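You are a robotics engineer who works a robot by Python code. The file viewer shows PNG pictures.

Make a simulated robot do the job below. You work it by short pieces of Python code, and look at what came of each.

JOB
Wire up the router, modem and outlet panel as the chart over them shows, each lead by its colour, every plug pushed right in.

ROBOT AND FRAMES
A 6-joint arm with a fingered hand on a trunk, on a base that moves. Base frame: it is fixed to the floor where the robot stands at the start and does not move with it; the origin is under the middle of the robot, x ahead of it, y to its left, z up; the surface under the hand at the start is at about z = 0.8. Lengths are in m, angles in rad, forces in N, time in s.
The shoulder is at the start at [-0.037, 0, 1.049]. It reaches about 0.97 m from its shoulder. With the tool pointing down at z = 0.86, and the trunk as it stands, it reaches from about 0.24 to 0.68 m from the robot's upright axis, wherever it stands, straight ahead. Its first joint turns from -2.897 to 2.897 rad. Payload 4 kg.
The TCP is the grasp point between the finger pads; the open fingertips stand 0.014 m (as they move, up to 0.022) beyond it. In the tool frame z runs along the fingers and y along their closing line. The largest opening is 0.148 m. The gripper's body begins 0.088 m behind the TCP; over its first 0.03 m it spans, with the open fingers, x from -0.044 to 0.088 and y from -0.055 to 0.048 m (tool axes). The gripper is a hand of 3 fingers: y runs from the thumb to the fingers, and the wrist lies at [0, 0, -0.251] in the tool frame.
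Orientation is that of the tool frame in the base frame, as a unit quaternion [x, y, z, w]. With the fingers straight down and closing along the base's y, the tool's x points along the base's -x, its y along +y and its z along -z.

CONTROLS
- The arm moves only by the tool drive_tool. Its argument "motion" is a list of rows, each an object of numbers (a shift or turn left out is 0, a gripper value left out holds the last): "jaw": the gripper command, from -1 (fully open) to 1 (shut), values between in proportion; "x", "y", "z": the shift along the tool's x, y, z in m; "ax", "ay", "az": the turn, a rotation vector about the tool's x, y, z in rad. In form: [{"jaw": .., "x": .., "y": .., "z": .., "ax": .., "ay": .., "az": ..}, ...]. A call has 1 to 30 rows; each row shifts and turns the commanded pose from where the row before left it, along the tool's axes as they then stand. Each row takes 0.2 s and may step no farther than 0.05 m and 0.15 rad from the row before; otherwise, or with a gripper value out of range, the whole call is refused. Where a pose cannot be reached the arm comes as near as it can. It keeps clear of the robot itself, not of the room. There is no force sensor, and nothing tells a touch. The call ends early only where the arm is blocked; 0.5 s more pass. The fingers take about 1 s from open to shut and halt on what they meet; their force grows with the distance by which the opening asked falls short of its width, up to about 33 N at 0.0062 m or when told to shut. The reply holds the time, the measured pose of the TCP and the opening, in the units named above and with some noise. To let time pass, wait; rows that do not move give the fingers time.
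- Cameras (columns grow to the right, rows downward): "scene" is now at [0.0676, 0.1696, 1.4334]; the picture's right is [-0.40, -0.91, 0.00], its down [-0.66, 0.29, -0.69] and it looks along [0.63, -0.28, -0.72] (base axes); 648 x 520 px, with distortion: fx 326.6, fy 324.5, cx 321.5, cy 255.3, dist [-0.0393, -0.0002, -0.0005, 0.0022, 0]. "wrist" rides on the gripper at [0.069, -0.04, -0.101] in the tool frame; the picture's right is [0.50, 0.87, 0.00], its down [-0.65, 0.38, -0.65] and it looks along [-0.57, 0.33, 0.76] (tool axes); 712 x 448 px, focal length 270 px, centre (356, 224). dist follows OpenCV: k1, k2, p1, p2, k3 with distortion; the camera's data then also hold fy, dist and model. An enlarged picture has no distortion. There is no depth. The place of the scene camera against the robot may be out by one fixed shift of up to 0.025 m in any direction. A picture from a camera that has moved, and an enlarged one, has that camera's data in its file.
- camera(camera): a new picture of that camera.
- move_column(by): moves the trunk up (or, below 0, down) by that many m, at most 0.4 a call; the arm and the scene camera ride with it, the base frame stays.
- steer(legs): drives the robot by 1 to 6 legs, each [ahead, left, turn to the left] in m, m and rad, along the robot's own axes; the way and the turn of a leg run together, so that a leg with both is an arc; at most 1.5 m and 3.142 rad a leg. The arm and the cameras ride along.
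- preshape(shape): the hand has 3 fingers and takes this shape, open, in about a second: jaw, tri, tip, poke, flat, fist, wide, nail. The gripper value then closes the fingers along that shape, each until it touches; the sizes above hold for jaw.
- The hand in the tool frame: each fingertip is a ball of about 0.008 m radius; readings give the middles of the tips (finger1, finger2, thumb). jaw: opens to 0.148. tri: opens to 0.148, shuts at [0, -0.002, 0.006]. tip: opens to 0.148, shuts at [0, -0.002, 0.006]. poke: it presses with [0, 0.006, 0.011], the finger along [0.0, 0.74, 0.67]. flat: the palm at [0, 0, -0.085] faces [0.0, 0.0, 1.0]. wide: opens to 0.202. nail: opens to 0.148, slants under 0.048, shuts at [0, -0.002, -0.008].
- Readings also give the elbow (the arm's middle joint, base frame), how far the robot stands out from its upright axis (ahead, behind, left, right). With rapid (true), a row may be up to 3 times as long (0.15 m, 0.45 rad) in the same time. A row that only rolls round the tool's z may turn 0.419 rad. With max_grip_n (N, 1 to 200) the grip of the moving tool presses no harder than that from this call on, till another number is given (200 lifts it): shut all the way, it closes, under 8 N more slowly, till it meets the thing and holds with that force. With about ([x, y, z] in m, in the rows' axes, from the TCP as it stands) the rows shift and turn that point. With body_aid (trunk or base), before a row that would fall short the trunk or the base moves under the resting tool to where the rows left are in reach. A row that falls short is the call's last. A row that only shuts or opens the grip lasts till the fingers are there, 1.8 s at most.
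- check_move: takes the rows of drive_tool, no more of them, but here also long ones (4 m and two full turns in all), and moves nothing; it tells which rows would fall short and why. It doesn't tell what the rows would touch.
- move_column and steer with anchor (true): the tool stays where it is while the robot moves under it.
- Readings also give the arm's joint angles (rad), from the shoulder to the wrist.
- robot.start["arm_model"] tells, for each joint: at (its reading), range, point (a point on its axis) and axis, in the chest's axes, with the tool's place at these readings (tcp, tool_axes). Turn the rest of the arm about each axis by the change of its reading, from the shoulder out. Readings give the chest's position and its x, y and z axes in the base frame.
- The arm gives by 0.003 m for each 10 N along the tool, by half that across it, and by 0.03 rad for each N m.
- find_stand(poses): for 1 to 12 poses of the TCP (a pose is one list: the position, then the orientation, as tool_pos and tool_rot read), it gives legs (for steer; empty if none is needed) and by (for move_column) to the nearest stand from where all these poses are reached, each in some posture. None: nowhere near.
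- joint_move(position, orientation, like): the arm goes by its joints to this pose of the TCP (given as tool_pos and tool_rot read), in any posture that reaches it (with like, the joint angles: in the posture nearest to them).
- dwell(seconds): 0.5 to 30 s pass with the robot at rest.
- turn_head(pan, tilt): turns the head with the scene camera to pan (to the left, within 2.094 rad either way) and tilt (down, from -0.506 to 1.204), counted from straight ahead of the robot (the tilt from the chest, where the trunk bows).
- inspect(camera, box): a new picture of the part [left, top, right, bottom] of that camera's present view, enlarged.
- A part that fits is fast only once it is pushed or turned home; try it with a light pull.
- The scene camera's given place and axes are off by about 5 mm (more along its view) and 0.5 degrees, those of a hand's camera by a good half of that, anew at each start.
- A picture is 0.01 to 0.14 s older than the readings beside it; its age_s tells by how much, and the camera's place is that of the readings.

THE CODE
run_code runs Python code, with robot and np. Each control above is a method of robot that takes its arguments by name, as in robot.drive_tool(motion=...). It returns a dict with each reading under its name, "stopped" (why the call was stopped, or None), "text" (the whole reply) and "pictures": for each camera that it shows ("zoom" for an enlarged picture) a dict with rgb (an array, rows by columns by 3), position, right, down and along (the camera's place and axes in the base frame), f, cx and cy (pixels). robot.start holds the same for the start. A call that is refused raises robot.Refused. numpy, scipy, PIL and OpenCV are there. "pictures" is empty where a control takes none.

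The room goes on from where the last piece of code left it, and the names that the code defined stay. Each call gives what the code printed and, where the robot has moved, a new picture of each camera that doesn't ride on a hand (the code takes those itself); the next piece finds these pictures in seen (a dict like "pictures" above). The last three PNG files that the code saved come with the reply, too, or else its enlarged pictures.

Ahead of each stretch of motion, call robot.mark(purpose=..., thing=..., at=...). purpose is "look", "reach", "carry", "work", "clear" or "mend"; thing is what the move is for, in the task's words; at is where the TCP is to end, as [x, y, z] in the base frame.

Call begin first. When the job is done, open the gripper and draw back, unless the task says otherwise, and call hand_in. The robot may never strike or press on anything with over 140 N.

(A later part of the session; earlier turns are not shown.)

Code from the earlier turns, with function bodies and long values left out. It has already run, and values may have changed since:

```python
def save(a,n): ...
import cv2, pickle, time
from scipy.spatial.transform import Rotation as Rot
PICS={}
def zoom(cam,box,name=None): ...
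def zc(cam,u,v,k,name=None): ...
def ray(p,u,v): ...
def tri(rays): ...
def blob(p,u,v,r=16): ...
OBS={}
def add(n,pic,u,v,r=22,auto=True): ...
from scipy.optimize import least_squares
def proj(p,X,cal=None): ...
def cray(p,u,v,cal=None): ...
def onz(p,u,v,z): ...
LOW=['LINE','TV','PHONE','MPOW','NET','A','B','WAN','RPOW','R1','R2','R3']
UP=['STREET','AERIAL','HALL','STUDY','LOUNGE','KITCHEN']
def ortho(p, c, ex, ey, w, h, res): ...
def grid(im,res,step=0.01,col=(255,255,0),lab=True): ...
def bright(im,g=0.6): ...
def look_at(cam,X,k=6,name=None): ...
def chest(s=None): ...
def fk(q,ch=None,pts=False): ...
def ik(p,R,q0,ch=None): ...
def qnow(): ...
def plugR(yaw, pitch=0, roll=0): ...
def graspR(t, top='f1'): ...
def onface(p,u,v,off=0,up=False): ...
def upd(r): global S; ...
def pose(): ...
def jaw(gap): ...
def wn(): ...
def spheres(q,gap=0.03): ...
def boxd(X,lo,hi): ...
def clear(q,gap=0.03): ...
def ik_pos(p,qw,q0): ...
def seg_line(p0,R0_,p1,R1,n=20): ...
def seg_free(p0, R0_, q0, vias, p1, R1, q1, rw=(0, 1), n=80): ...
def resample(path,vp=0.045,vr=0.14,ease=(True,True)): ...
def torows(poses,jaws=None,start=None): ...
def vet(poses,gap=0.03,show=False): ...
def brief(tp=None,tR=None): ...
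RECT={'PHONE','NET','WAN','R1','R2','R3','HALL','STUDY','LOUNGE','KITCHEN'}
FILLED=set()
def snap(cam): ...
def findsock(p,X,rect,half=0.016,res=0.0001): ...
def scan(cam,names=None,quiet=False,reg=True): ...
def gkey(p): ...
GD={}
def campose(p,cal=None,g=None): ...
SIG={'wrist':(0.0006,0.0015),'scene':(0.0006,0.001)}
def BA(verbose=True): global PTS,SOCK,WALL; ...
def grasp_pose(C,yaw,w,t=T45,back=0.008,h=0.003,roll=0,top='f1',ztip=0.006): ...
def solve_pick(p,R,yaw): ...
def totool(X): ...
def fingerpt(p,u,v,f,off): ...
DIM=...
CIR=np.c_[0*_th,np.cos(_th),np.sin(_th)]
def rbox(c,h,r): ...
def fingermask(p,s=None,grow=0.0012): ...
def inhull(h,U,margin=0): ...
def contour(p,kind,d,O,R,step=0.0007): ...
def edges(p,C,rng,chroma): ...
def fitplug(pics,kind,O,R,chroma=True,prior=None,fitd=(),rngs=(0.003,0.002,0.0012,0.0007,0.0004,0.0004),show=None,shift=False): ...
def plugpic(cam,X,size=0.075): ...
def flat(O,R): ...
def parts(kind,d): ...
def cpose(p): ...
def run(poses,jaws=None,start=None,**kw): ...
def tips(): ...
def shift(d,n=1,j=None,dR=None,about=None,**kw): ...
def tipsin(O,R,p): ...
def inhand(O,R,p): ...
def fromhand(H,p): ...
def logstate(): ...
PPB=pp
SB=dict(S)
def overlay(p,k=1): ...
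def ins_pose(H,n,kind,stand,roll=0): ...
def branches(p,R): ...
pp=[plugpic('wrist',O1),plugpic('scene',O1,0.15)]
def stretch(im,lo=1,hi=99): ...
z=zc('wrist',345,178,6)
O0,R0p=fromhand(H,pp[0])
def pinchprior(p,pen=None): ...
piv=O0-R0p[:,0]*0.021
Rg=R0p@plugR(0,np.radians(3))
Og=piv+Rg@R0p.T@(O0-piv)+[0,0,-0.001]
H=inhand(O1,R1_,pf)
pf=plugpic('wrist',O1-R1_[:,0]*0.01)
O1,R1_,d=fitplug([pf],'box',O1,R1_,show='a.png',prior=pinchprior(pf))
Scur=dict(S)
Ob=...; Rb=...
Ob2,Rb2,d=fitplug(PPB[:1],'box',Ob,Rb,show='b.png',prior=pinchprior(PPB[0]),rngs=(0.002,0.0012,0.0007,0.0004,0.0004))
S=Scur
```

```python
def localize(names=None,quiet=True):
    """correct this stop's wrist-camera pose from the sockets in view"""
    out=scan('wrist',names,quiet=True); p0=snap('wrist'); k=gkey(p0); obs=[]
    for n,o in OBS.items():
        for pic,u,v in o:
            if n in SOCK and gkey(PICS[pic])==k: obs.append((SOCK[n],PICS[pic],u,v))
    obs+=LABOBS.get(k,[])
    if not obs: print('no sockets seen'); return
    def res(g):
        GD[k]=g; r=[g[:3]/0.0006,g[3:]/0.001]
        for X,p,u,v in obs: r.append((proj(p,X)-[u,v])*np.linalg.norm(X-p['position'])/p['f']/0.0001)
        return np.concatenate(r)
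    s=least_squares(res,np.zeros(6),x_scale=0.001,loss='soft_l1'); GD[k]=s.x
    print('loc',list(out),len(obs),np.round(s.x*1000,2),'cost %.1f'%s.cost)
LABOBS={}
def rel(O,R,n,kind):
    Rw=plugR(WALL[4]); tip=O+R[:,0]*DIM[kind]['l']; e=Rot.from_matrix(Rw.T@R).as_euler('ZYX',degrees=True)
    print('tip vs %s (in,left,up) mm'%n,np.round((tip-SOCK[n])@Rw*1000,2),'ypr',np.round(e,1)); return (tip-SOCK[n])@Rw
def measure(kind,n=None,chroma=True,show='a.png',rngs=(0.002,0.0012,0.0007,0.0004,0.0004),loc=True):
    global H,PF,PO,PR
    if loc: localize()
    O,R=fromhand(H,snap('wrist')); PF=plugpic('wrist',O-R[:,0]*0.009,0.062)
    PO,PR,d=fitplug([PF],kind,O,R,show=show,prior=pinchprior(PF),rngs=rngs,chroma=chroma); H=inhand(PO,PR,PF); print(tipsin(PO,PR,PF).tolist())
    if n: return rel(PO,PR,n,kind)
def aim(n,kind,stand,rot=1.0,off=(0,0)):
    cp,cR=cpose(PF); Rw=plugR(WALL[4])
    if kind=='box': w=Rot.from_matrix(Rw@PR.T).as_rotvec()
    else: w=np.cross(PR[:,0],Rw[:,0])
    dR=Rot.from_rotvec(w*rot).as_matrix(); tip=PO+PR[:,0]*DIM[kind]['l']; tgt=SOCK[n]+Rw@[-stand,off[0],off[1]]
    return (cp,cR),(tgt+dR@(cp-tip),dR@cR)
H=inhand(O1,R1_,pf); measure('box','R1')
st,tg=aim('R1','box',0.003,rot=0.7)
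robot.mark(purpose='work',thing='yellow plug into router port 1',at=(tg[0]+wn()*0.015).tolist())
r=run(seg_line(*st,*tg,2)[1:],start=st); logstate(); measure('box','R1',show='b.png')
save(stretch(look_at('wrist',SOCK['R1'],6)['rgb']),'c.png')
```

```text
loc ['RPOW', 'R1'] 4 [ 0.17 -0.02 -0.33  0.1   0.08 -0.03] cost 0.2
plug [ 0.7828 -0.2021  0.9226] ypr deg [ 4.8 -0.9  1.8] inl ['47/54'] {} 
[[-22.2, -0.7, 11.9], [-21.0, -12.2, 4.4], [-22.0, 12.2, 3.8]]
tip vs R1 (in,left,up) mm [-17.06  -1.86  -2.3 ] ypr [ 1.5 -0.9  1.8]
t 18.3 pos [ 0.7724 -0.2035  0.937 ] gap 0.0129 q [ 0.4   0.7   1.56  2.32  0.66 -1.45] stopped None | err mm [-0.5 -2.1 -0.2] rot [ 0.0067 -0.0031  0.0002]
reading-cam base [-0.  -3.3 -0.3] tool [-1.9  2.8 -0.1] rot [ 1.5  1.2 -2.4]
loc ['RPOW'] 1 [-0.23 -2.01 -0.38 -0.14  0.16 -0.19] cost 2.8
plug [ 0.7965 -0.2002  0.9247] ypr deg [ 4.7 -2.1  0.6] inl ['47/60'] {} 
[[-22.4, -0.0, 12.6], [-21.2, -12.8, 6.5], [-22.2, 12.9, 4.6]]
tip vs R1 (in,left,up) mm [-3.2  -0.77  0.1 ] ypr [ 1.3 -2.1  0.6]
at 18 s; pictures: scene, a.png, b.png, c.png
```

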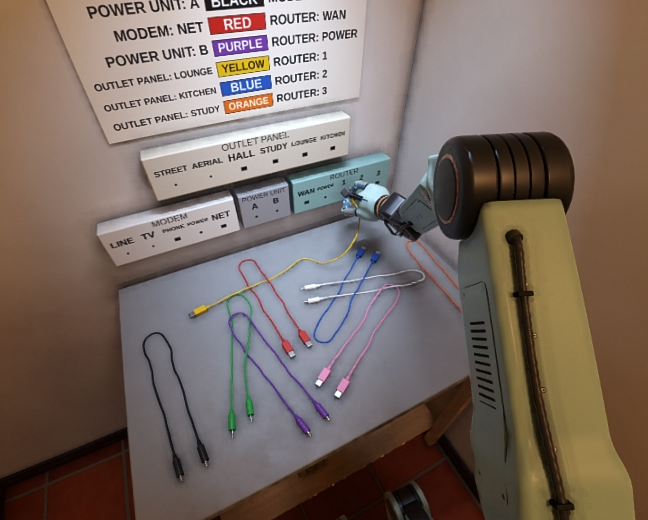

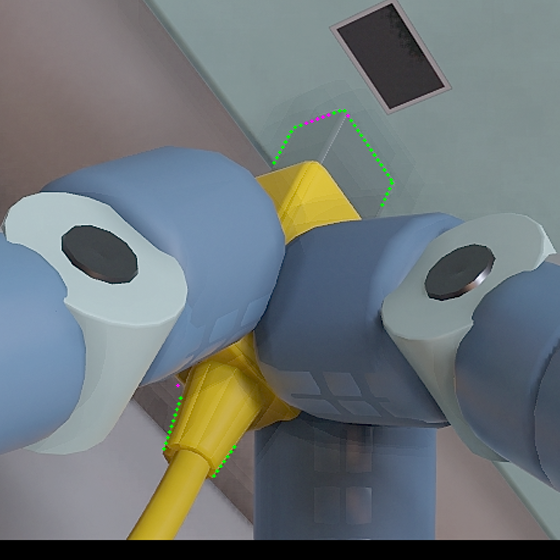

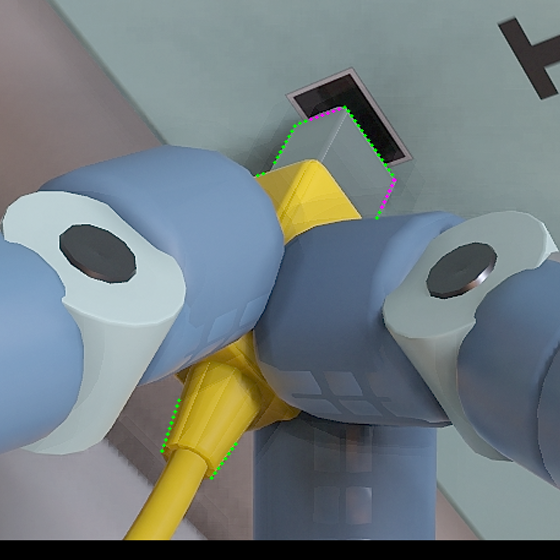

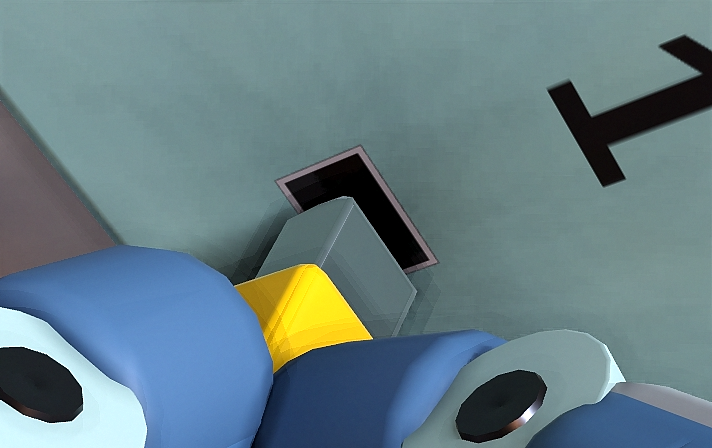

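```python
scan('scene',quiet=True); SIG['wrist']=(0.0009,0.0012); BA(False)
def facept(s,z,up=False):
    # s: distance along the wall (left), z: height
    return np.array([WALL[1] if up else WALL[0],0,0])+plugR(WALL[4])[:,1]*s+[0,0,z]
def gray(im): return cv2.cvtColor(im,cv2.COLOR_RGB2GRAY).astype(np.float32)
RES=0.0002; PATCH=[]
def sof(n): return SOCK[n][1]/np.cos(WALL[4])
def build_patches():
    PATCH.clear(); ex=-plugR(WALL[4])[:,1]; ey=np.array([0,0,-1.]); tiles=[]
    for n in LOW+UP:
        X=SOCK[n]+[0,0,0.035]; p=look_at('scene',X,6); w=0.096; h=0.07
        im=ortho(p,X,ex,ey,w,h,RES); g=gray(im); tiles.append(cv2.resize(im,None,fx=0.5,fy=0.5,interpolation=cv2.INTER_AREA)); hw=0.028 if n in LOW else 0.037
        for ds in np.arange(-hw+0.006,hw-0.003,0.011):
            for dz in (0.022,0.028,0.045,0.051):
                u=int(round(g.shape[1]/2-ds/RES)); v=int(round(g.shape[0]/2-(dz-0.035)/RES)); t=g[v-35:v+35,u-35:u+35]
                gx=cv2.Sobel(t,-1,1,0)/8; gy=cv2.Sobel(t,-1,0,1)/8; ev=np.linalg.eigvalsh([[np.mean(gx*gx),np.mean(gx*gy)],[np.mean(gx*gy),np.mean(gy*gy)]])
                if ev[0]>8 and ev[0]>0.25*ev[1]: PATCH.append((n,(g.shape[1]/2-u)*RES,0.035+(g.shape[0]/2-v)*RES,t.copy()))
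    return tiles
tiles=build_patches(); print(len(PATCH)); save(np.vstack([np.hstack(tiles[i:i+6]) for i in(0,6,12)]),'a.png')
def labels(p):
    ex=-plugR(WALL[4])[:,1]; ey=np.array([0,0,-1.]); obs=[]; o,R=campose(p); Hh,W=p['rgb'].shape[:2]; fm=fingermask(p)
    for n,ds,dz,t in PATCH:
        X=SOCK[n]-ex*ds+[0,0,dz]
        if ((X-o)@R)[2]<0.04 or np.linalg.norm(X-o)>0.33: continue
        U=proj(p,X+np.array([[a,b] for a in(-1,1) for b in(-1,1)])@np.array([ex,ey])*0.0075)
        if U.min()<0 or U[:,0].max()>W or U[:,1].max()>Hh or any(inhull(h,U).any() for h,_ in fm): continue
        g=cv2.GaussianBlur(gray(ortho(p,X,ex,ey,110.5*RES,110.5*RES,RES)),(0,0),1.0); c=cv2.matchTemplate(g,t,cv2.TM_CCOEFF_NORMED); _,mx,_,(i,j)=cv2.minMaxLoc(c)
        if mx<0.9 or not(0<i<40 and 0<j<40): continue
        di=0.5*(c[j,i-1]-c[j,i+1])/(c[j,i-1]-2*c[j,i]+c[j,i+1]); dj=0.5*(c[j-1,i]-c[j+1,i])/(c[j-1,i]-2*c[j,i]+c[j+1,i])
        obs.append((X,{k:v for k,v in p.items() if k!='rgb'},*proj(p,X+ex*(i+di-20)*RES+ey*(j+dj-20)*RES)))
    return obs
def localize(names=None,box=(170,0,640,296)):
    p0=snap('wrist'); k=gkey(p0); out=scan('wrist',names,quiet=True); obs=[]
    for n,o in OBS.items():
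        for pic,u,v in o:
            if n in SOCK and gkey(PICS[pic])==k: obs.append((SOCK[n],PICS[pic],u,v))
    lb=labels(zoom('wrist',box)); LABOBS[k]=lb; obs+=lb
    if not obs: print('no landmarks seen'); return
    def res(g):
        GD[k]=g; r=[g[:3]/0.001,g[3:]/0.0012]
        for X,p,u,v in obs: r.append((proj(p,X)-[u,v])*np.linalg.norm(X-p['position'])/p['f']/0.00015)
        return np.concatenate(r)
    s=least_squares(res,np.zeros(6),x_scale=0.001,loss='soft_l1'); GD[k]=s.x
    print('loc',list(out),len(lb),np.round(s.x*1000,2),'rms mm %.2f'%(np.sqrt(np.mean(s.fun[6:]**2))*0.15)); return s
s=localize(); print(np.round(s.fun[6:].reshape(-1,2)*0.15,2).tolist())
measure('box','R1',loc=False,show='b.png')
def sockrect(p,n,im):
    Rw=plugR(WALL[4])
    if n in RECT: P=np.array([[0,a*0.00655,b*0.0046] for a,b in((1,1),(1,-1),(-1,-1),(-1,1))])
    else: P=CIR*(0.0025 if n in('LINE','TV','STREET','AERIAL') else 0.0034)
    cv2.polylines(im,[np.round(proj(p,SOCK[n]+P@Rw.T)*8).astype(np.int32)],True,(255,0,0),1,cv2.LINE_AA,3); return im
z=look_at('wrist',SOCK['R1'],6); save(sockrect(z,'R1',stretch(z['rgb'])),'c.png')
```

```text
cost 20.2 n 437 WALL [0.8003 0.8006 0.9249 1.0646 0.0584 0.7987] sd [0.001  0.001  0.0013 0.0013 0.0018 0.0016]
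wrist [ 0.0019  0.0024  0.002  -0.0021 -0.0004  0.    ] sd [0.0009 0.0007 0.0012 0.0016 0.0012 0.0014] scene [ 0.0016  0.002   0.0042  0.0006  0.     -0.0017 -0.0029 -0.0098  0.0051]
176
loc ['RPOW'] 12 [-1.11 -1.58  0.45  0.7   0.16 -0.56] rms mm 0.05
[[-0.06, 0.02], [-0.05, 0.04], [0.1, -0.01], [0.05, -0.0], [0.08, -0.1], [0.06, -0.04], [0.03, 0.0], [0.09, -0.06], [-0.06, 0.02], [-0.03, 0.07], [-0.08, 0.08], [-0.07, 0.02], [-0.01, -0.01], [-0.03, 0.01]]
plug [ 0.7956 -0.1998  0.9254] ypr deg [ 4.3 -1.7  0.5] inl ['45/59'] {} 
[[-22.4, -0.1, 12.5], [-21.1, -12.8, 6.4], [-22.3, 12.9, 4.5]]
tip vs R1 (in,left,up) mm [-4.39 -0.68  0.93] ypr [ 1.  -1.7  0.5]
at 18 s; pictures: a.png, b.png, c.png
```

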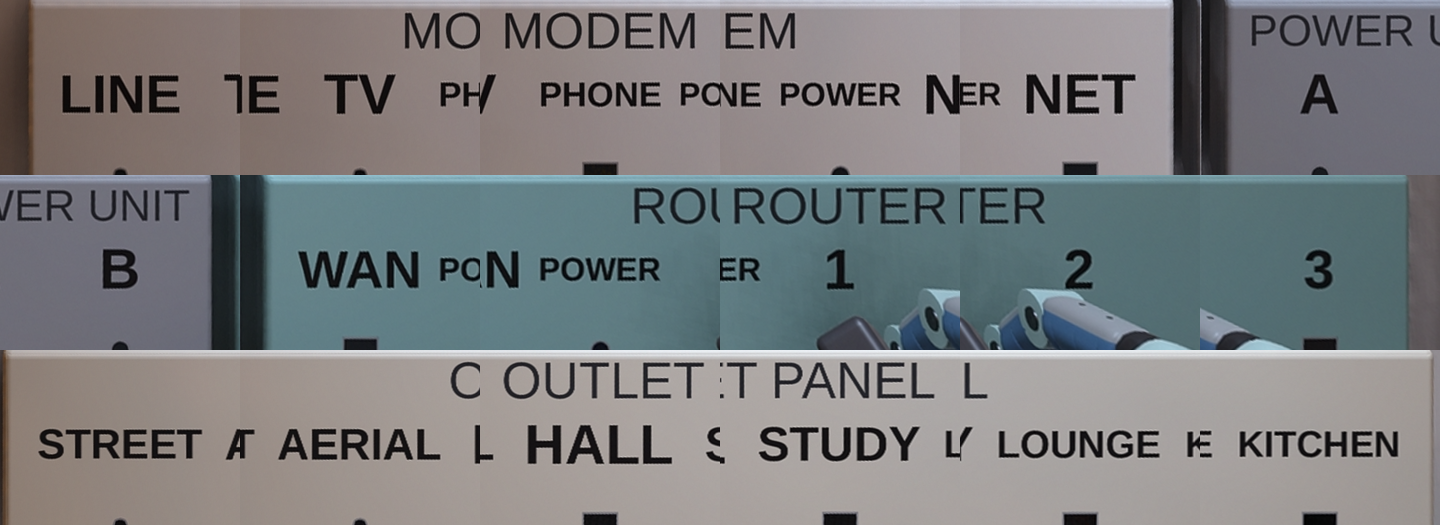

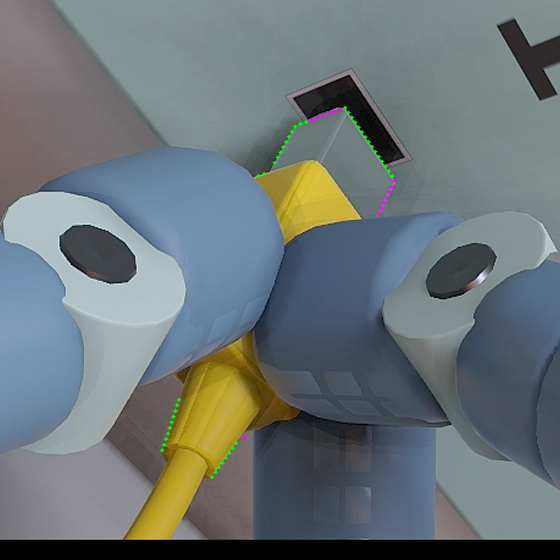

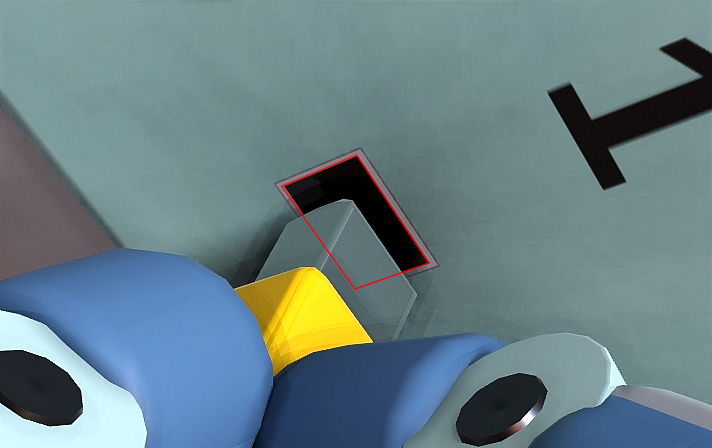

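```python
def push(n,kind,depths,rot=0.0,off=(0,0),**kw):
    poses=[]
    for dp in depths:
        st,tg=aim(n,kind,-dp,rot,off); poses.append(tg)
    return run(poses,start=st,**kw)
r=push('R1','box',[-0.003,-0.0005,0.003],rot=0.5); logstate(); measure('box','R1',show='b.png'); print(tips())
z=look_at('wrist',SOCK['R1'],6); save(sockrect(z,'R1',stretch(z['rgb'])),'c.png')
```

```text
t 19.4 pos [ 0.7776 -0.2015  0.9367] gap 0.0127 q [ 0.39  0.7   1.54  2.32  0.62 -1.44] stopped None | err mm [-1.2 -1.2 -0.6] rot [-0.0082  0.0041 -0.0008]
reading-cam base [-0.8 -2.1  0.2] tool [-1.1  1.8 -1. ] rot [-2.1  0.7  1.5]
loc ['RPOW'] 11 [-1.18 -0.33  2.2  -0.01  0.05 -0.19] rms mm 0.03
plug [ 0.801  -0.1983  0.9252] ypr deg [3.3 1.4 0. ] inl ['44/60'] {} 
[[-22.5, -0.2, 12.5], [-20.9, -12.9, 6.4], [-22.2, 12.8, 4.5]]
tip vs R1 (in,left,up) mm [1.11 0.33 0.  ] ypr [-0.   1.4  0. ]
(array([0.0002, 0.0135, 0.0147]), [0.0017, 0.0053, 0.0048])
at 19 s; pictures: scene, b.png, c.png
```

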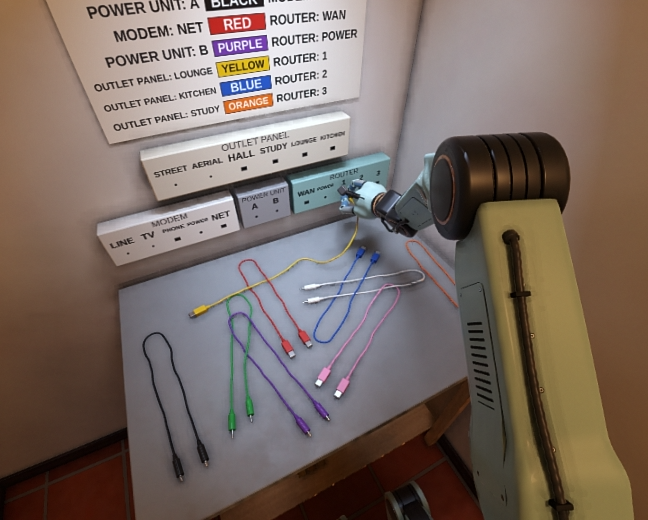

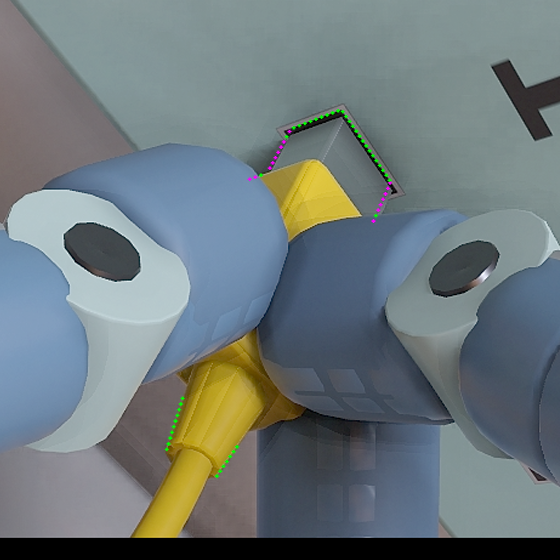

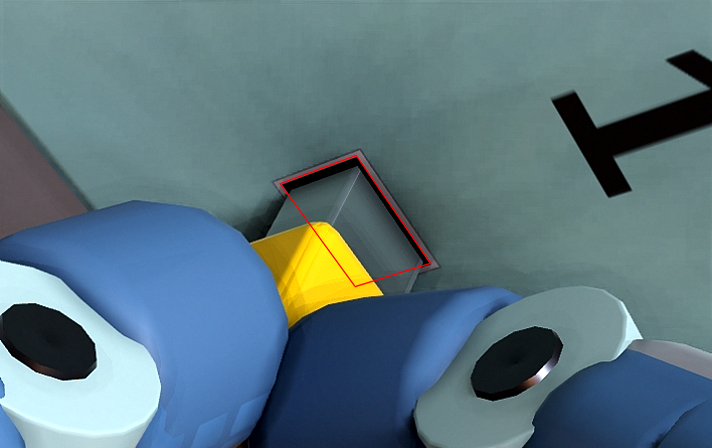

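```python
Hkeep=H
def depth_now(n,kind):
    localize(); O,R=fromhand(Hkeep,snap('wrist')); return rel(O,R,n,kind)
r=upd(robot.drive_tool(motion=shift(wn()*0.013+plugR(WALL[4])@[0,0.0002,0.0002],3))); brief(); logstate(); depth_now('R1','box'); print(tips())
z=look_at('wrist',SOCK['R1'],4); save(sockrect(z,'R1',stretch(z['rgb'])),'c.png')
save(bright(look_at('scene',SOCK['R1'],6)['rgb']),'b.png')
```

```text
t 20.5 pos [ 0.7864 -0.2009  0.9378] gap 0.0133 q [ 0.38  0.72  1.5   2.3   0.6  -1.42] stopped None
reading-cam base [-1.5 -1.9 -0.1] tool [-1.5  1.3 -1.4] rot [ 1.3 -0.4  0.3]
loc ['RPOW', 'R2'] 11 [-0.77 -0.7   0.72  0.75  0.08 -0.12] rms mm 0.04
tip vs R1 (in,left,up) mm [10.94 -0.12 -0.14] ypr [0.  1.5 0.1]
(array([0.0002, 0.013 , 0.0141]), [0.0017, 0.0041, 0.0032])
at 20 s; pictures: scene, c.png, b.png
```

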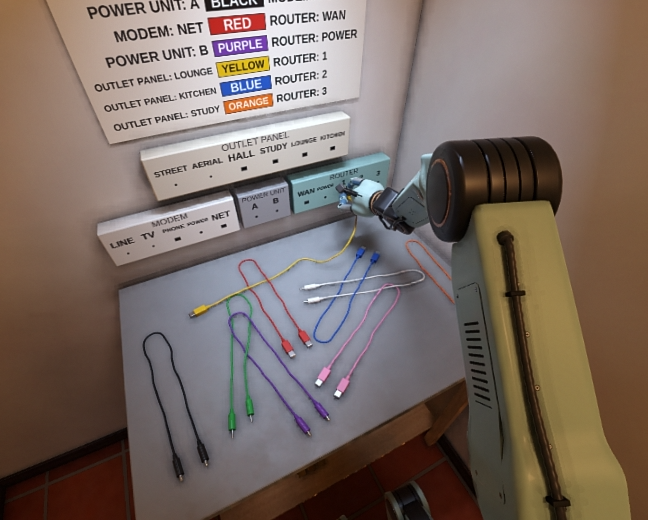

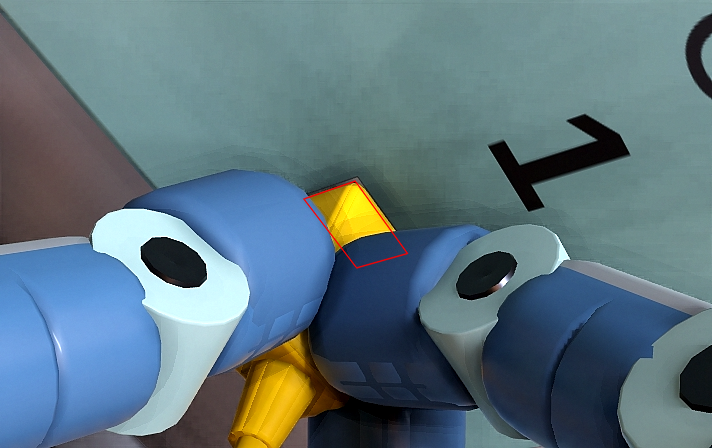

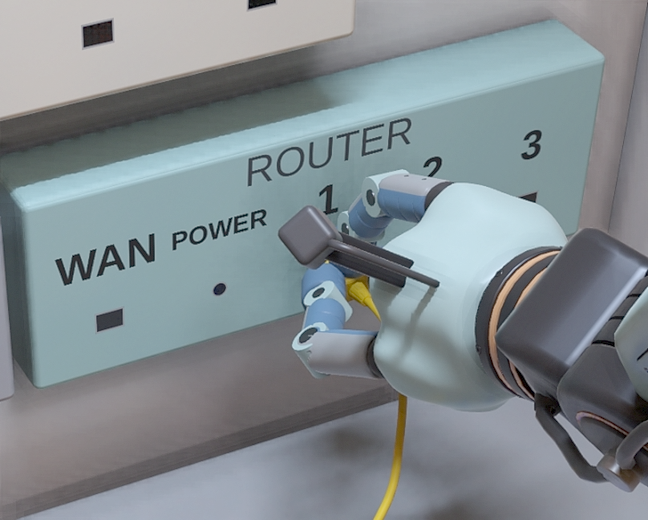

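```python
def seatview(n,name='c.png',kind='box'):
    z=look_at('wrist',SOCK[n],6); Rw=plugR(WALL[4]); im=sockrect(z,n,stretch(z['rgb']))
    V=parts(kind,DIM[kind])[0]; h=cv2.convexHull(proj(z,SOCK[n]+V@Rw.T).astype(np.float32))
    cv2.polylines(im,[np.round(h*8).astype(np.int32)],True,(0,255,0),1,cv2.LINE_AA,3)
    u,v=proj(z,SOCK[n]); u=int(np.clip(u,150,562)); v=int(np.clip(v,130,318))
    im=cv2.resize(im[v-130:v+130,u-150:u+150],None,fx=2,fy=2,interpolation=cv2.INTER_CUBIC)
    if name: save(im,name)
    return im
a=seatview('R1',None)
r=upd(robot.drive_tool(motion=shift(wn()*0.004,1))); brief(); logstate(); depth_now('R1','box'); print(tips())
save(np.hstack([a,seatview('R1',None)]),'c.png')
```

```text
t 21.2 pos [ 0.7884 -0.2015  0.9385] gap 0.0139 q [ 0.38  0.72  1.49  2.29  0.59 -1.4 ] stopped None
reading-cam base [-1.  -1.1  0.5] tool [-0.4  0.9 -1.1] rot [ 0.9 -1.   1.2]
loc ['RPOW', 'R2', 'R3'] 10 [-0.99  0.87  1.21  0.22 -0.02  0.42] rms mm 0.05
tip vs R1 (in,left,up) mm [12.23 -0.11  0.45] ypr [-0.   1.6  0.1]
(array([0.0002, 0.013 , 0.0141]), [0.0017, 0.0041, 0.0032])
at 21 s; pictures: scene, c.png
```

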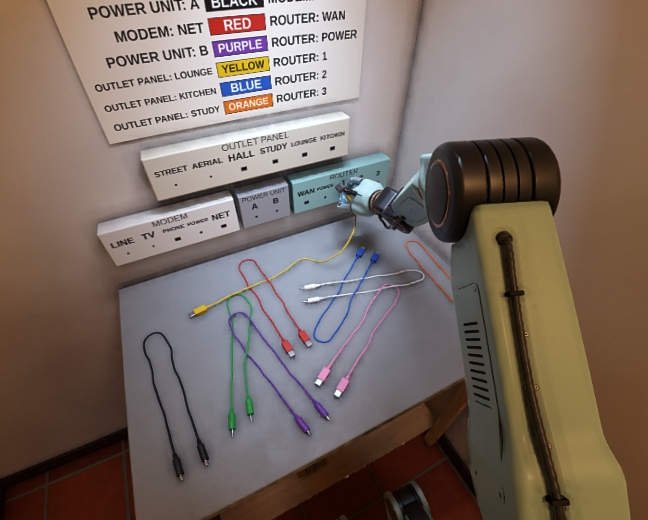

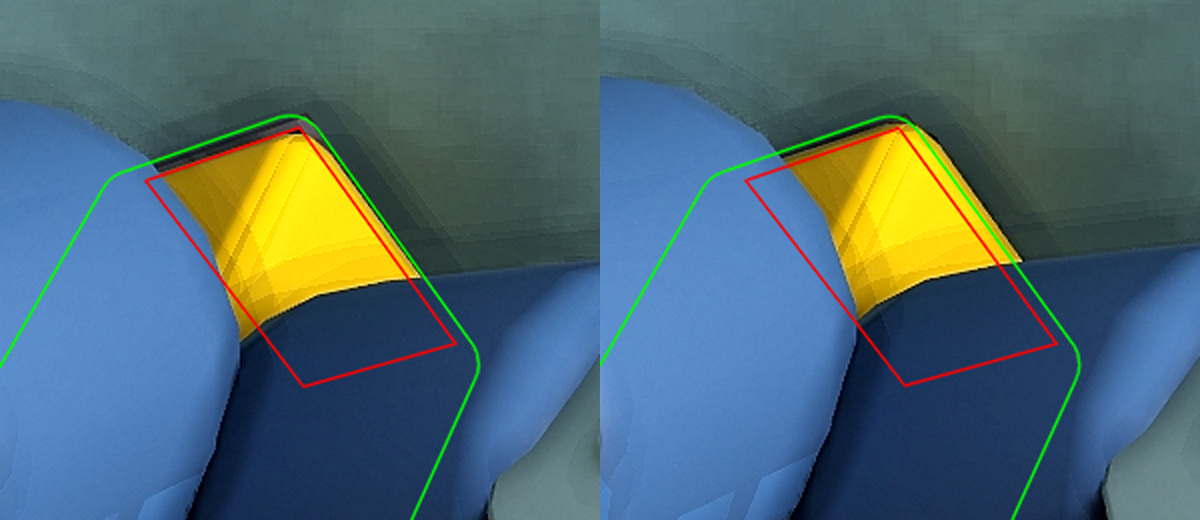

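```python
r=upd(robot.drive_tool(motion=shift(-wn()*0.004,1))); brief(); depth_now('R1','box'); print(tips()); a=seatview('R1',None)
save(a,'c.png')
```

```text
t 21.9 pos [ 0.7881 -0.2013  0.9385] gap 0.0139 q [ 0.38  0.72  1.49  2.3   0.59 -1.41] stopped None
loc ['RPOW', 'R2', 'R3'] 10 [-1.    0.97  1.19 -0.25 -0.14  0.41] rms mm 0.08
tip vs R1 (in,left,up) mm [11.9   0.03  0.49] ypr [-0.1  1.5  0.1]
(array([0.0002, 0.013 , 0.0141]), [0.0017, 0.0041, 0.0032])
at 22 s; pictures: scene, c.png
```

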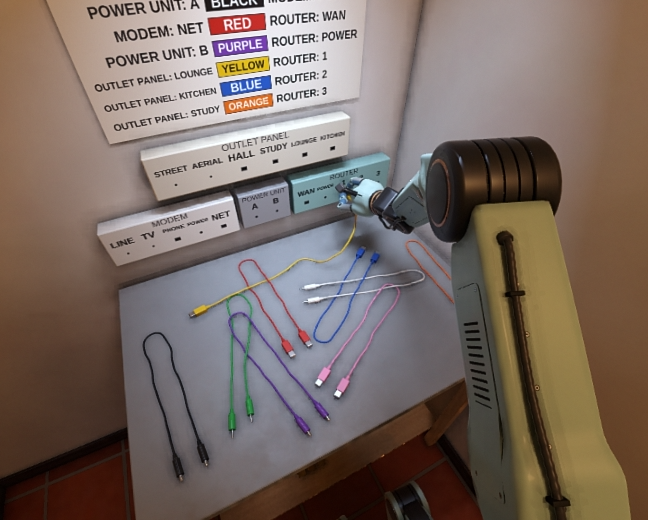

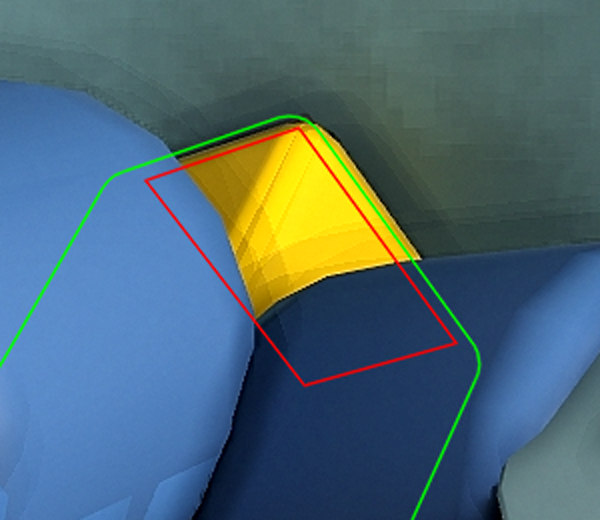

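```python
r=upd(robot.drive_tool(motion=shift(-wn()*0.0055,1))); brief(); depth_now('R1','box'); print(tips()); a=seatview('R1',None)
save(a,'c.png')
```

```text
t 22.6 pos [ 0.7877 -0.2005  0.9375] gap 0.0136 q [ 0.38  0.72  1.5   2.31  0.6  -1.42] stopped None
loc ['RPOW', 'R2'] 10 [-0.78 -0.01  0.71  0.36  0.04  0.38] rms mm 0.04
tip vs R1 (in,left,up) mm [11.18  0.32  0.01] ypr [-0.1  1.4  0.1]
(array([0.0003, 0.013 , 0.0141]), [0.0035, 0.0041, 0.0032])
at 23 s; pictures: scene, c.png
```

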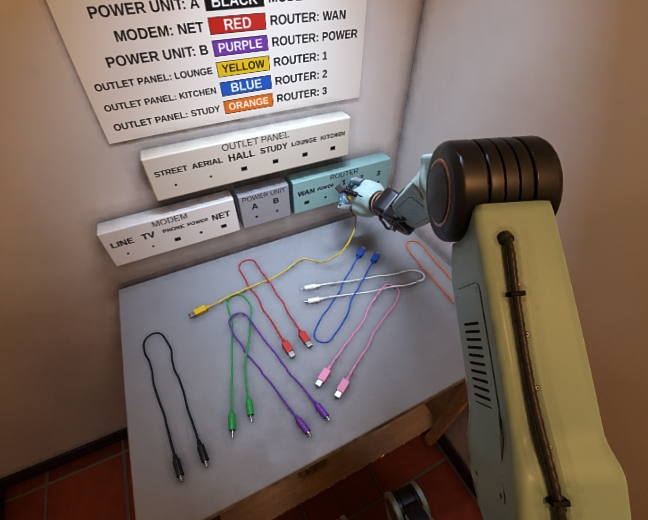

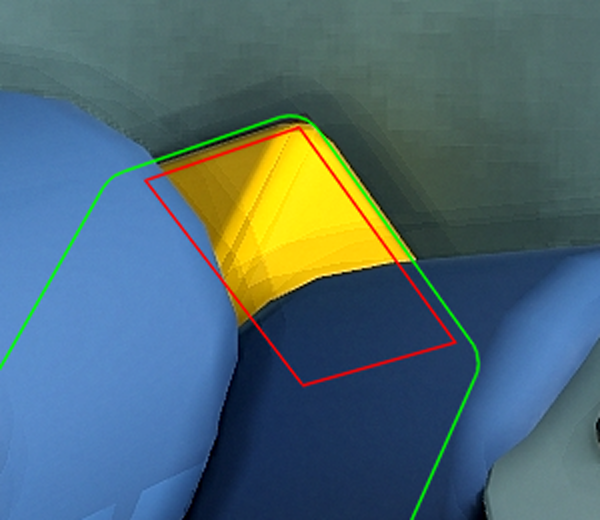

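```python
def release(n,back=0.045,up=0.02,gap=0.030):
    p,R=pose(); d=-wn()*back+[0,0,up]
    robot.mark(purpose='clear',thing=THING,at=(p+d).tolist())
    rows=[{'jaw':jaw(gap)}]+torows([(p-wn()*0.012+[0,0,0.004],R),(p+d,R)])
    r=upd(robot.drive_tool(motion=rows)); brief(); FILLED.add(n)
def checkseat(n,kind,chroma=True,show='c.png'):
    localize(); Rw=plugR(WALL[4]); z=plugpic('wrist',SOCK[n]-wn()*0.015,0.06)
    def pr(O,R):
        e=(O-SOCK[n])@Rw; return np.r_[e[1:]/0.0003,Rot.from_matrix(Rw.T@R).as_rotvec()/0.02]
    global parts
    full=parts
    def nopin(k,d):
        P=full(k,d); P[1]=P[0][:len(P[0])//2*2]*0.5+[-0.007,0,0]; return P
    parts=nopin
    try: O,R,d=fitplug([z],kind,SOCK[n],Rw,prior=pr,show=show,chroma=chroma,rngs=(0.002,0.0012,0.0007,0.0004,0.0004))
    finally: parts=full
    print('SEAT',n,'front face (in,left,up) mm',np.round((O-SOCK[n])@Rw*1000,2)); return z
THING='yellow lead'; release('R1'); z=checkseat('R1','box'); save(stretch(z['rgb']),'b.png')
```

```text
t 24.3 pos [ 0.7428 -0.2029  0.9568] gap 0.0299 q [ 0.42  0.6   1.68  2.32  0.66 -1.47] stopped None
loc ['RPOW', 'R3'] 13 [-0.21 -0.06  0.51  1.76  0.02  0.56] rms mm 0.06
plug [ 0.8132 -0.1985  0.9241] ypr deg [ 3.2 -0.8 -0.4] inl ['106/120'] {} 
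SEAT R1 front face (in,left,up) mm [ 1.24 -0.62 -0.81]
at 24 s; pictures: scene, c.png, b.png
```

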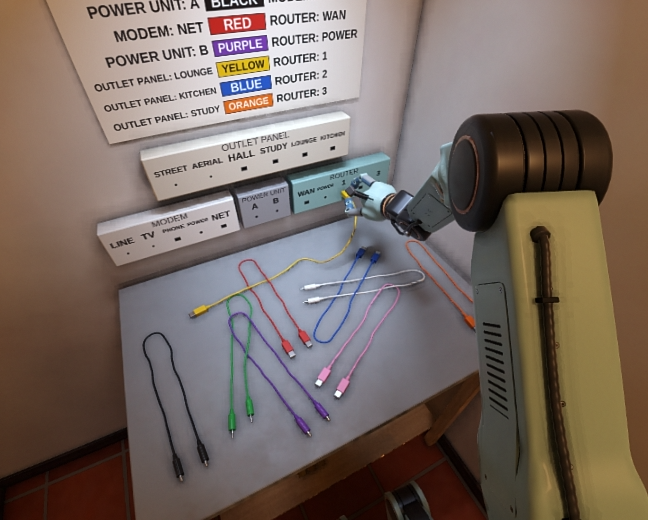

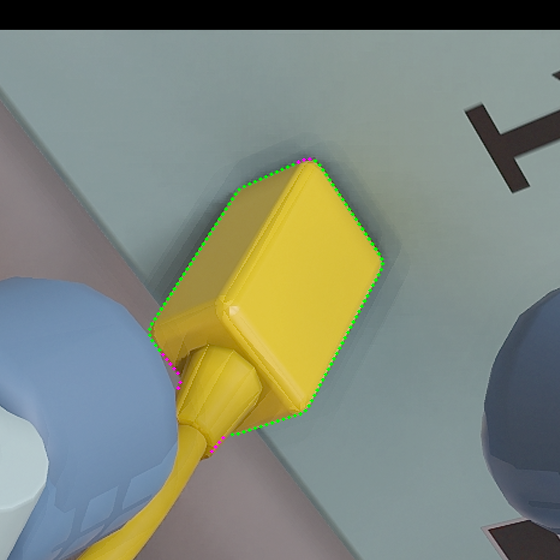

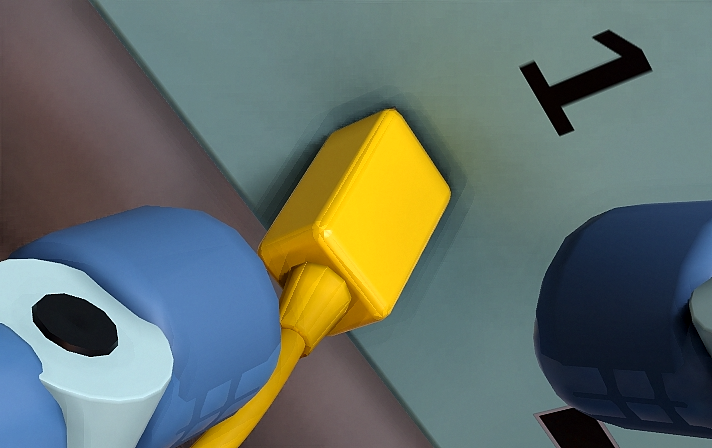

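```python
Rw=plugR(WALL[4]); full=parts
def nopin(k,d):
    P=full(k,d); P[1]=P[0]*0.5+[-0.007,0,0]; return P
parts=nopin
fitplug([z],'box',SOCK['R1'],Rw,prior=lambda O,R:np.r_[((O-SOCK['R1'])@Rw-[0.0002,0,0])/[0.00002,0.0001,0.0001],Rot.from_matrix(Rw.T@R).as_rotvec()/0.005],fitd=('L','W','H','r','bl','b0','b1'),show='a.png')
parts=full
ZT=0.7990
def table_prior(kind):
    zc_=ZT+(DIM[kind].get('H',DIM[kind]['W']))/2
    return lambda O,R:[R[2,0]/0.002,R[2,1]/0.002,(O[2]-zc_)/0.0001]
def find_on_table(kind,x,y,yawdeg,chroma=True,cam='scene',show='b.png',rngs=(0.004,0.003,0.002,0.0012,0.0007,0.0004)):
    R=plugR(np.radians(yawdeg)); O=np.array([x,y,ZT+0.0063]); p=plugpic(cam,O-R[:,0]*0.01)
    O,R,d=fitplug([p],kind,O,R,prior=table_prior(kind),chroma=chroma,show=show,rngs=rngs); return O,np.arctan2(R[1,0],R[0,0])
def topview(c=(0.55,0.0),w=0.9,h=0.66,res=0.0008,name='c.png',cam='scene'):
    X=np.array([c[0],c[1],ZT+0.004]); p0=snap(cam); k=1
    U=proj(p0,X+np.array([[a*h/2,b*w/2,0] for a in(-1,1) for b in(-1,1)])); lo=np.maximum(U.min(0),0); hi=np.minimum(U.max(0),[648,520])
    im=None
    if hi[0]-lo[0]>200:
        im=np.zeros((int(h/res),int(w/res),3),np.uint8); n=2
        for i in range(n):
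            for j in range(n):
                a=lo+(hi-lo)*[i/n,j/n]; b=lo+(hi-lo)*[(i+1)/n,(j+1)/n]; t=ortho(zoom(cam,[max(a[0]-8,0),max(a[1]-8,0),min(b[0]+8,648),min(b[1]+8,520)]),X,[0,-1,0],[-1,0,0],w,h,res)
                m=cv2.erode((t.max(2)>0).astype(np.uint8),np.ones((5,5)))>0; im[m]=t[m]
    else: im=ortho(zoom(cam,[*lo,*hi]),X,[0,-1,0],[-1,0,0],w,h,res)
    im=bright(im,0.75); ov=im.copy(); st=0.05 if w>0.3 else 0.01
    for v in np.arange(-1,1,st):
        x=int(round(im.shape[1]/2-(v-c[1])/res)); y=int(round(im.shape[0]/2-(v-c[0])/res))
        if 0<=x<im.shape[1]: cv2.line(ov,(x,0),(x,im.shape[0]),(255,255,255),1); [cv2.putText(q,'%.2f'%v,(x+2,12),0,0.4,(0,255,255),1) for q in(im,ov)]
        if 0<=y<im.shape[0]: cv2.line(ov,(0,y),(im.shape[1],y),(255,255,255),1); [cv2.putText(q,'%.2f'%v,(2,y-2),0,0.4,(0,255,255),1) for q in(im,ov)]
    save(cv2.addWeighted(im,0.8,ov,0.2,0),name)
Or,yr=find_on_table('box',0.476,0.041,184); topview()
```

```text
plug [ 0.8121 -0.1981  0.9248] ypr deg [ 3.2 -0.5 -0.2] inl ['101/133'] {'L': np.float64(28.25), 'W': np.float64(16.08), 'H': np.float64(13.11), 'r': np.float64(2.31), 'bl': np.float64(-48.2), 'b0': np.float64(4.24), 'b1': np.float64(-4.45)} 
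plug [0.4763 0.0423 0.8052] ypr deg [-171.5   -0.     3.1] inl ['129/149'] {}
at 24 s; pictures: a.png, b.png, c.png
```

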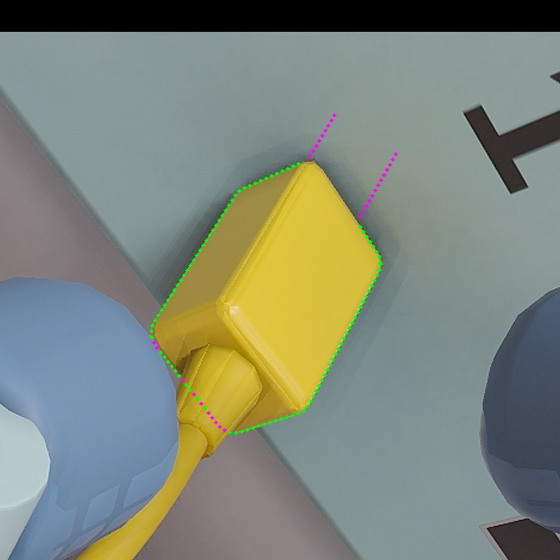

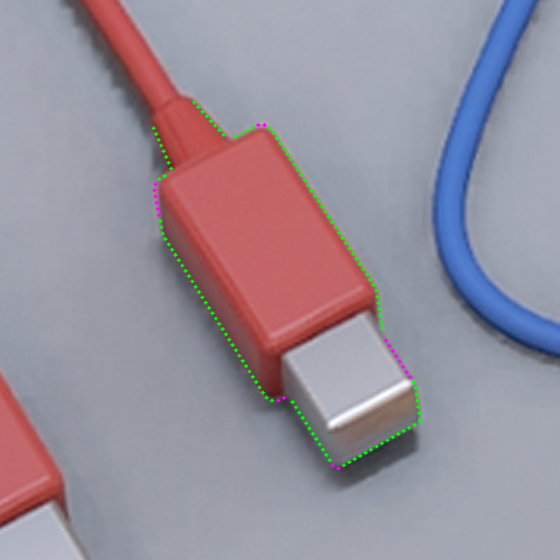

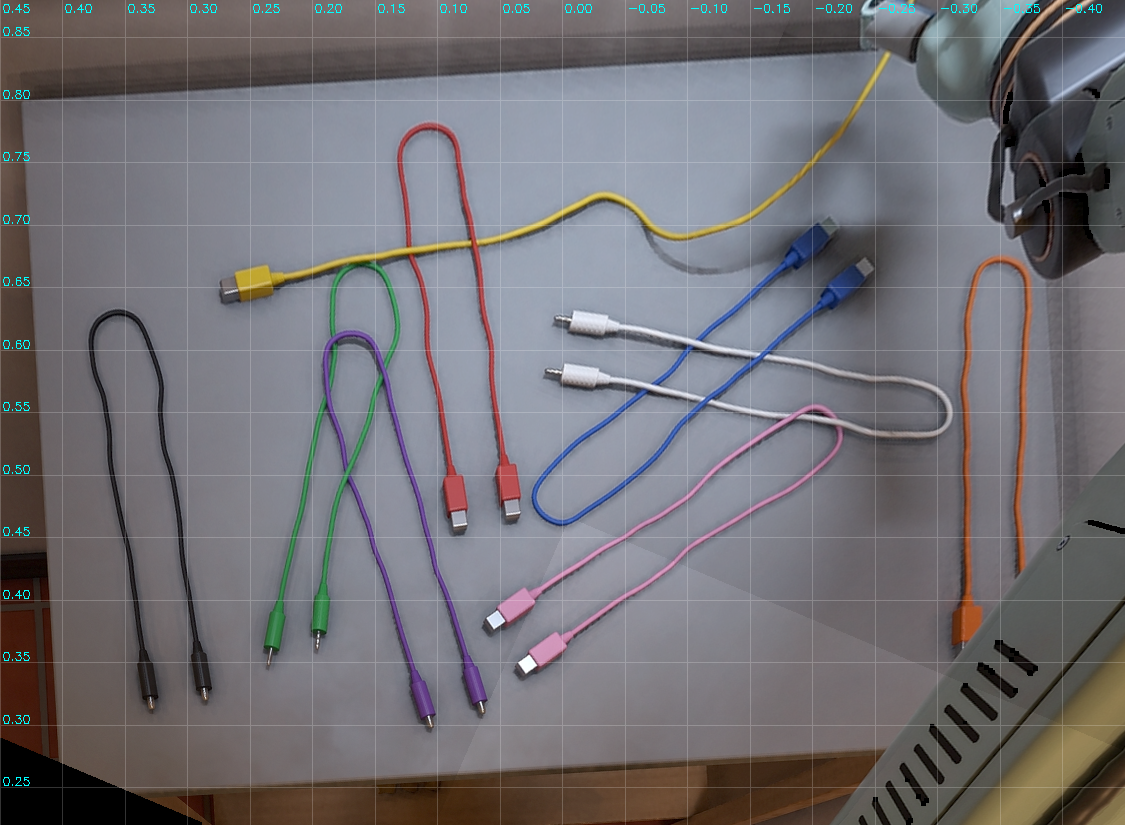

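```python
yr=yr%(2*np.pi)
for t in (44,47,50):
    gp,gR=grasp_pose(Or,yr,0.016,t=np.radians(t),back=0.0225,h=0.004)
    for dz in (0,0.03):
        q,e=solve_pick(gp+[0,0,dz],gR,yr); print(t,dz,np.round(q,2),e,{k:(round(v[0],3),v[1]) for k,v in clear(q).items()})
```

```text
44 0 [-0.11  0.95  1.08 -0.04  1.7  -2.12] 8.737993894750212e-08 {'table': (np.float64(0.001), 'tip'), 'wall': (np.float64(0.108), 'wrist'), 'right': (np.float64(0.354), 'cam'), 'low': (np.float64(0.063), 'wrist'), 'up': (np.float64(0.068), 'wrist')}
44 0.03 [-0.11  0.9   1.09 -0.04  1.74 -2.12] 7.822211889753458e-08 {'table': (np.float64(0.031), 'tip'), 'wall': (np.float64(0.108), 'wrist'), 'right': (np.float64(0.354), 'cam'), 'low': (np.float64(0.067), 'wrist'), 'up': (np.float64(0.063), 'wrist')}
47 0 [-0.11  0.99  1.01 -0.04  1.78 -2.12] 1.076999700491696e-07 {'table': (np.float64(0.001), 'tip'), 'wall': (np.float64(0.098), 'wrist'), 'right': (np.float64(0.355), 'cam'), 'low': (np.float64(0.053), 'wrist'), 'up': (np.float64(0.061), 'wrist')}
47 0.03 [-0.11  0.94  1.03 -0.04  1.82 -2.12] 9.6758335896194e-08 {'table': (np.float64(0.031), 'tip'), 'wall': (np.float64(0.098), 'wrist'), 'right': (np.float64(0.355), 'cam'), 'low': (np.float64(0.056), 'wrist'), 'up': (np.float64(0.054), 'wrist')}
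50 0 [-0.11  1.04  0.94 -0.05  1.86 -2.12] 1.2281759583738577e-07 {'table': (np.float64(0.001), 'tip'), 'wall': (np.float64(0.089), 'wrist'), 'right': (np.float64(0.356), 'cam'), 'low': (np.float64(0.044), 'wrist'), 'up': (np.float64(0.057), 'wrist')}
50 0.03 [-0.11  0.99  0.95 -0.05  1.89 -2.12] 1.1258862312535743e-07 {'table': (np.float64(0.031), 'tip'), 'wall': (np.float64(0.089), 'wrist'), 'right': (np.float64(0.356), 'cam'), 'low': (np.float64(0.045), 'wrist'), 'up': (np.float64(0.047), 'wrist')}
at 24 s; pictures: none, as the robot has not moved
```

```python
def hover(O,yaw,kind,t,vias,dz=0.03,rw=(0.05,0.9),gap=0.030,q1=None,roll=0,top='f1',go=True,back=0.0225,what='plug'):
    global GP,GR_,GARGS,PO,PR
    GARGS=dict(t=np.radians(t),back=back,roll=roll,top=top); w=DIM[kind]['W']
    GP,GR_=grasp_pose(O,yaw,w,h=0.003,**GARGS); hp=GP+[0,0,dz]
    if q1 is None: q1,e=solve_pick(hp,GR_,yaw)
    else: q1,e=ik(hp,GR_,q1)
    poses=resample(seg_free(*pose(),qnow(),list(vias)+[hp+[0,0,0.035]],hp,GR_,q1,rw=rw)); qe=vet(poses)
    if np.abs(qe-q1).max()>0.05: print('BRANCH MISMATCH',q1); return
    PO,PR=np.array(O),plugR(yaw)
    if go:
        robot.mark(purpose='reach',thing=THING+', '+what,at=GP.tolist()); run(poses,[jaw(gap)]*len(poses)); logstate()
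    return poses
def look_plug(kind,chroma=True,show='a.png',scene=True,rngs=(0.004,0.003,0.002,0.0012,0.0007,0.0004)):
    global PO,PR,PF
    PF=plugpic('wrist',PO-PR[:,0]*0.01,0.07); zc_=ZT+(DIM[kind].get('H',DIM[kind]['W']))/2
    PO,PR,d=fitplug([PF],kind,PO,PR,prior=lambda O,R:[R[2,0]/0.004,R[2,1]/0.004,(O[2]-zc_)/0.0002],chroma=chroma,show=show,rngs=rngs); print(tipsin(PO,PR,PF).tolist())
def descend(kind,h=0.003,gap=0.030):
    global GP,GR_
    yaw=np.arctan2(PR[1,0],PR[0,0]); GP,GR_=grasp_pose(PO,yaw,DIM[kind]['W'],h=h,**GARGS); st=cpose(PF)
    poses=[(GP+[0,0,0.016],GR_),(GP+[0,0,0.005],GR_),(GP,GR_)]
    run(poses,[jaw(gap)]*3,start=st); logstate(); print(tips())
THING='red lead'
hover(Or,yr,'box',50,[[0.66,-0.16,0.99],[0.53,-0.02,0.93]],what='first plug'); look_plug('box')
save(bright(snap('wrist')['rgb']),'b.png')
```

```text
rows 27 maxdq 0.12 ikerr 0.0000 limit 0.12 q_end [-0.11  0.99  0.95 -0.05  1.89 -2.12] {'table': (0.03, 'tip', 26), 'wall': (0.089, 'wrist', 26), 'right': (0.071, 'wrist', 10), 'low': (0.045, 'wrist', 26), 'up': (0.046, 'wrist', 25)}
t 30.2 pos [0.4973 0.0452 0.8499] gap 0.0299 q [-0.11  0.99  0.96 -0.05  1.89 -2.12] stopped None | err mm [ 0.  -0.2  0.7] rot [-0.0044  0.005   0.0035]
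reading-cam base [-0.4 -0.4 -0.5] tool [ 0.  -0.4  0.6] rot [-2.   2.7  1.4]
plug [0.4735 0.0447 0.8031] ypr deg [-171.6    0.    -1.2] inl ['88/107'] {} 
[[-5.0, 2.5, 60.1], [-26.5, -18.2, 34.0], [-26.4, 21.8, 35.3]]
at 30 s; pictures: scene, a.png, b.png
```

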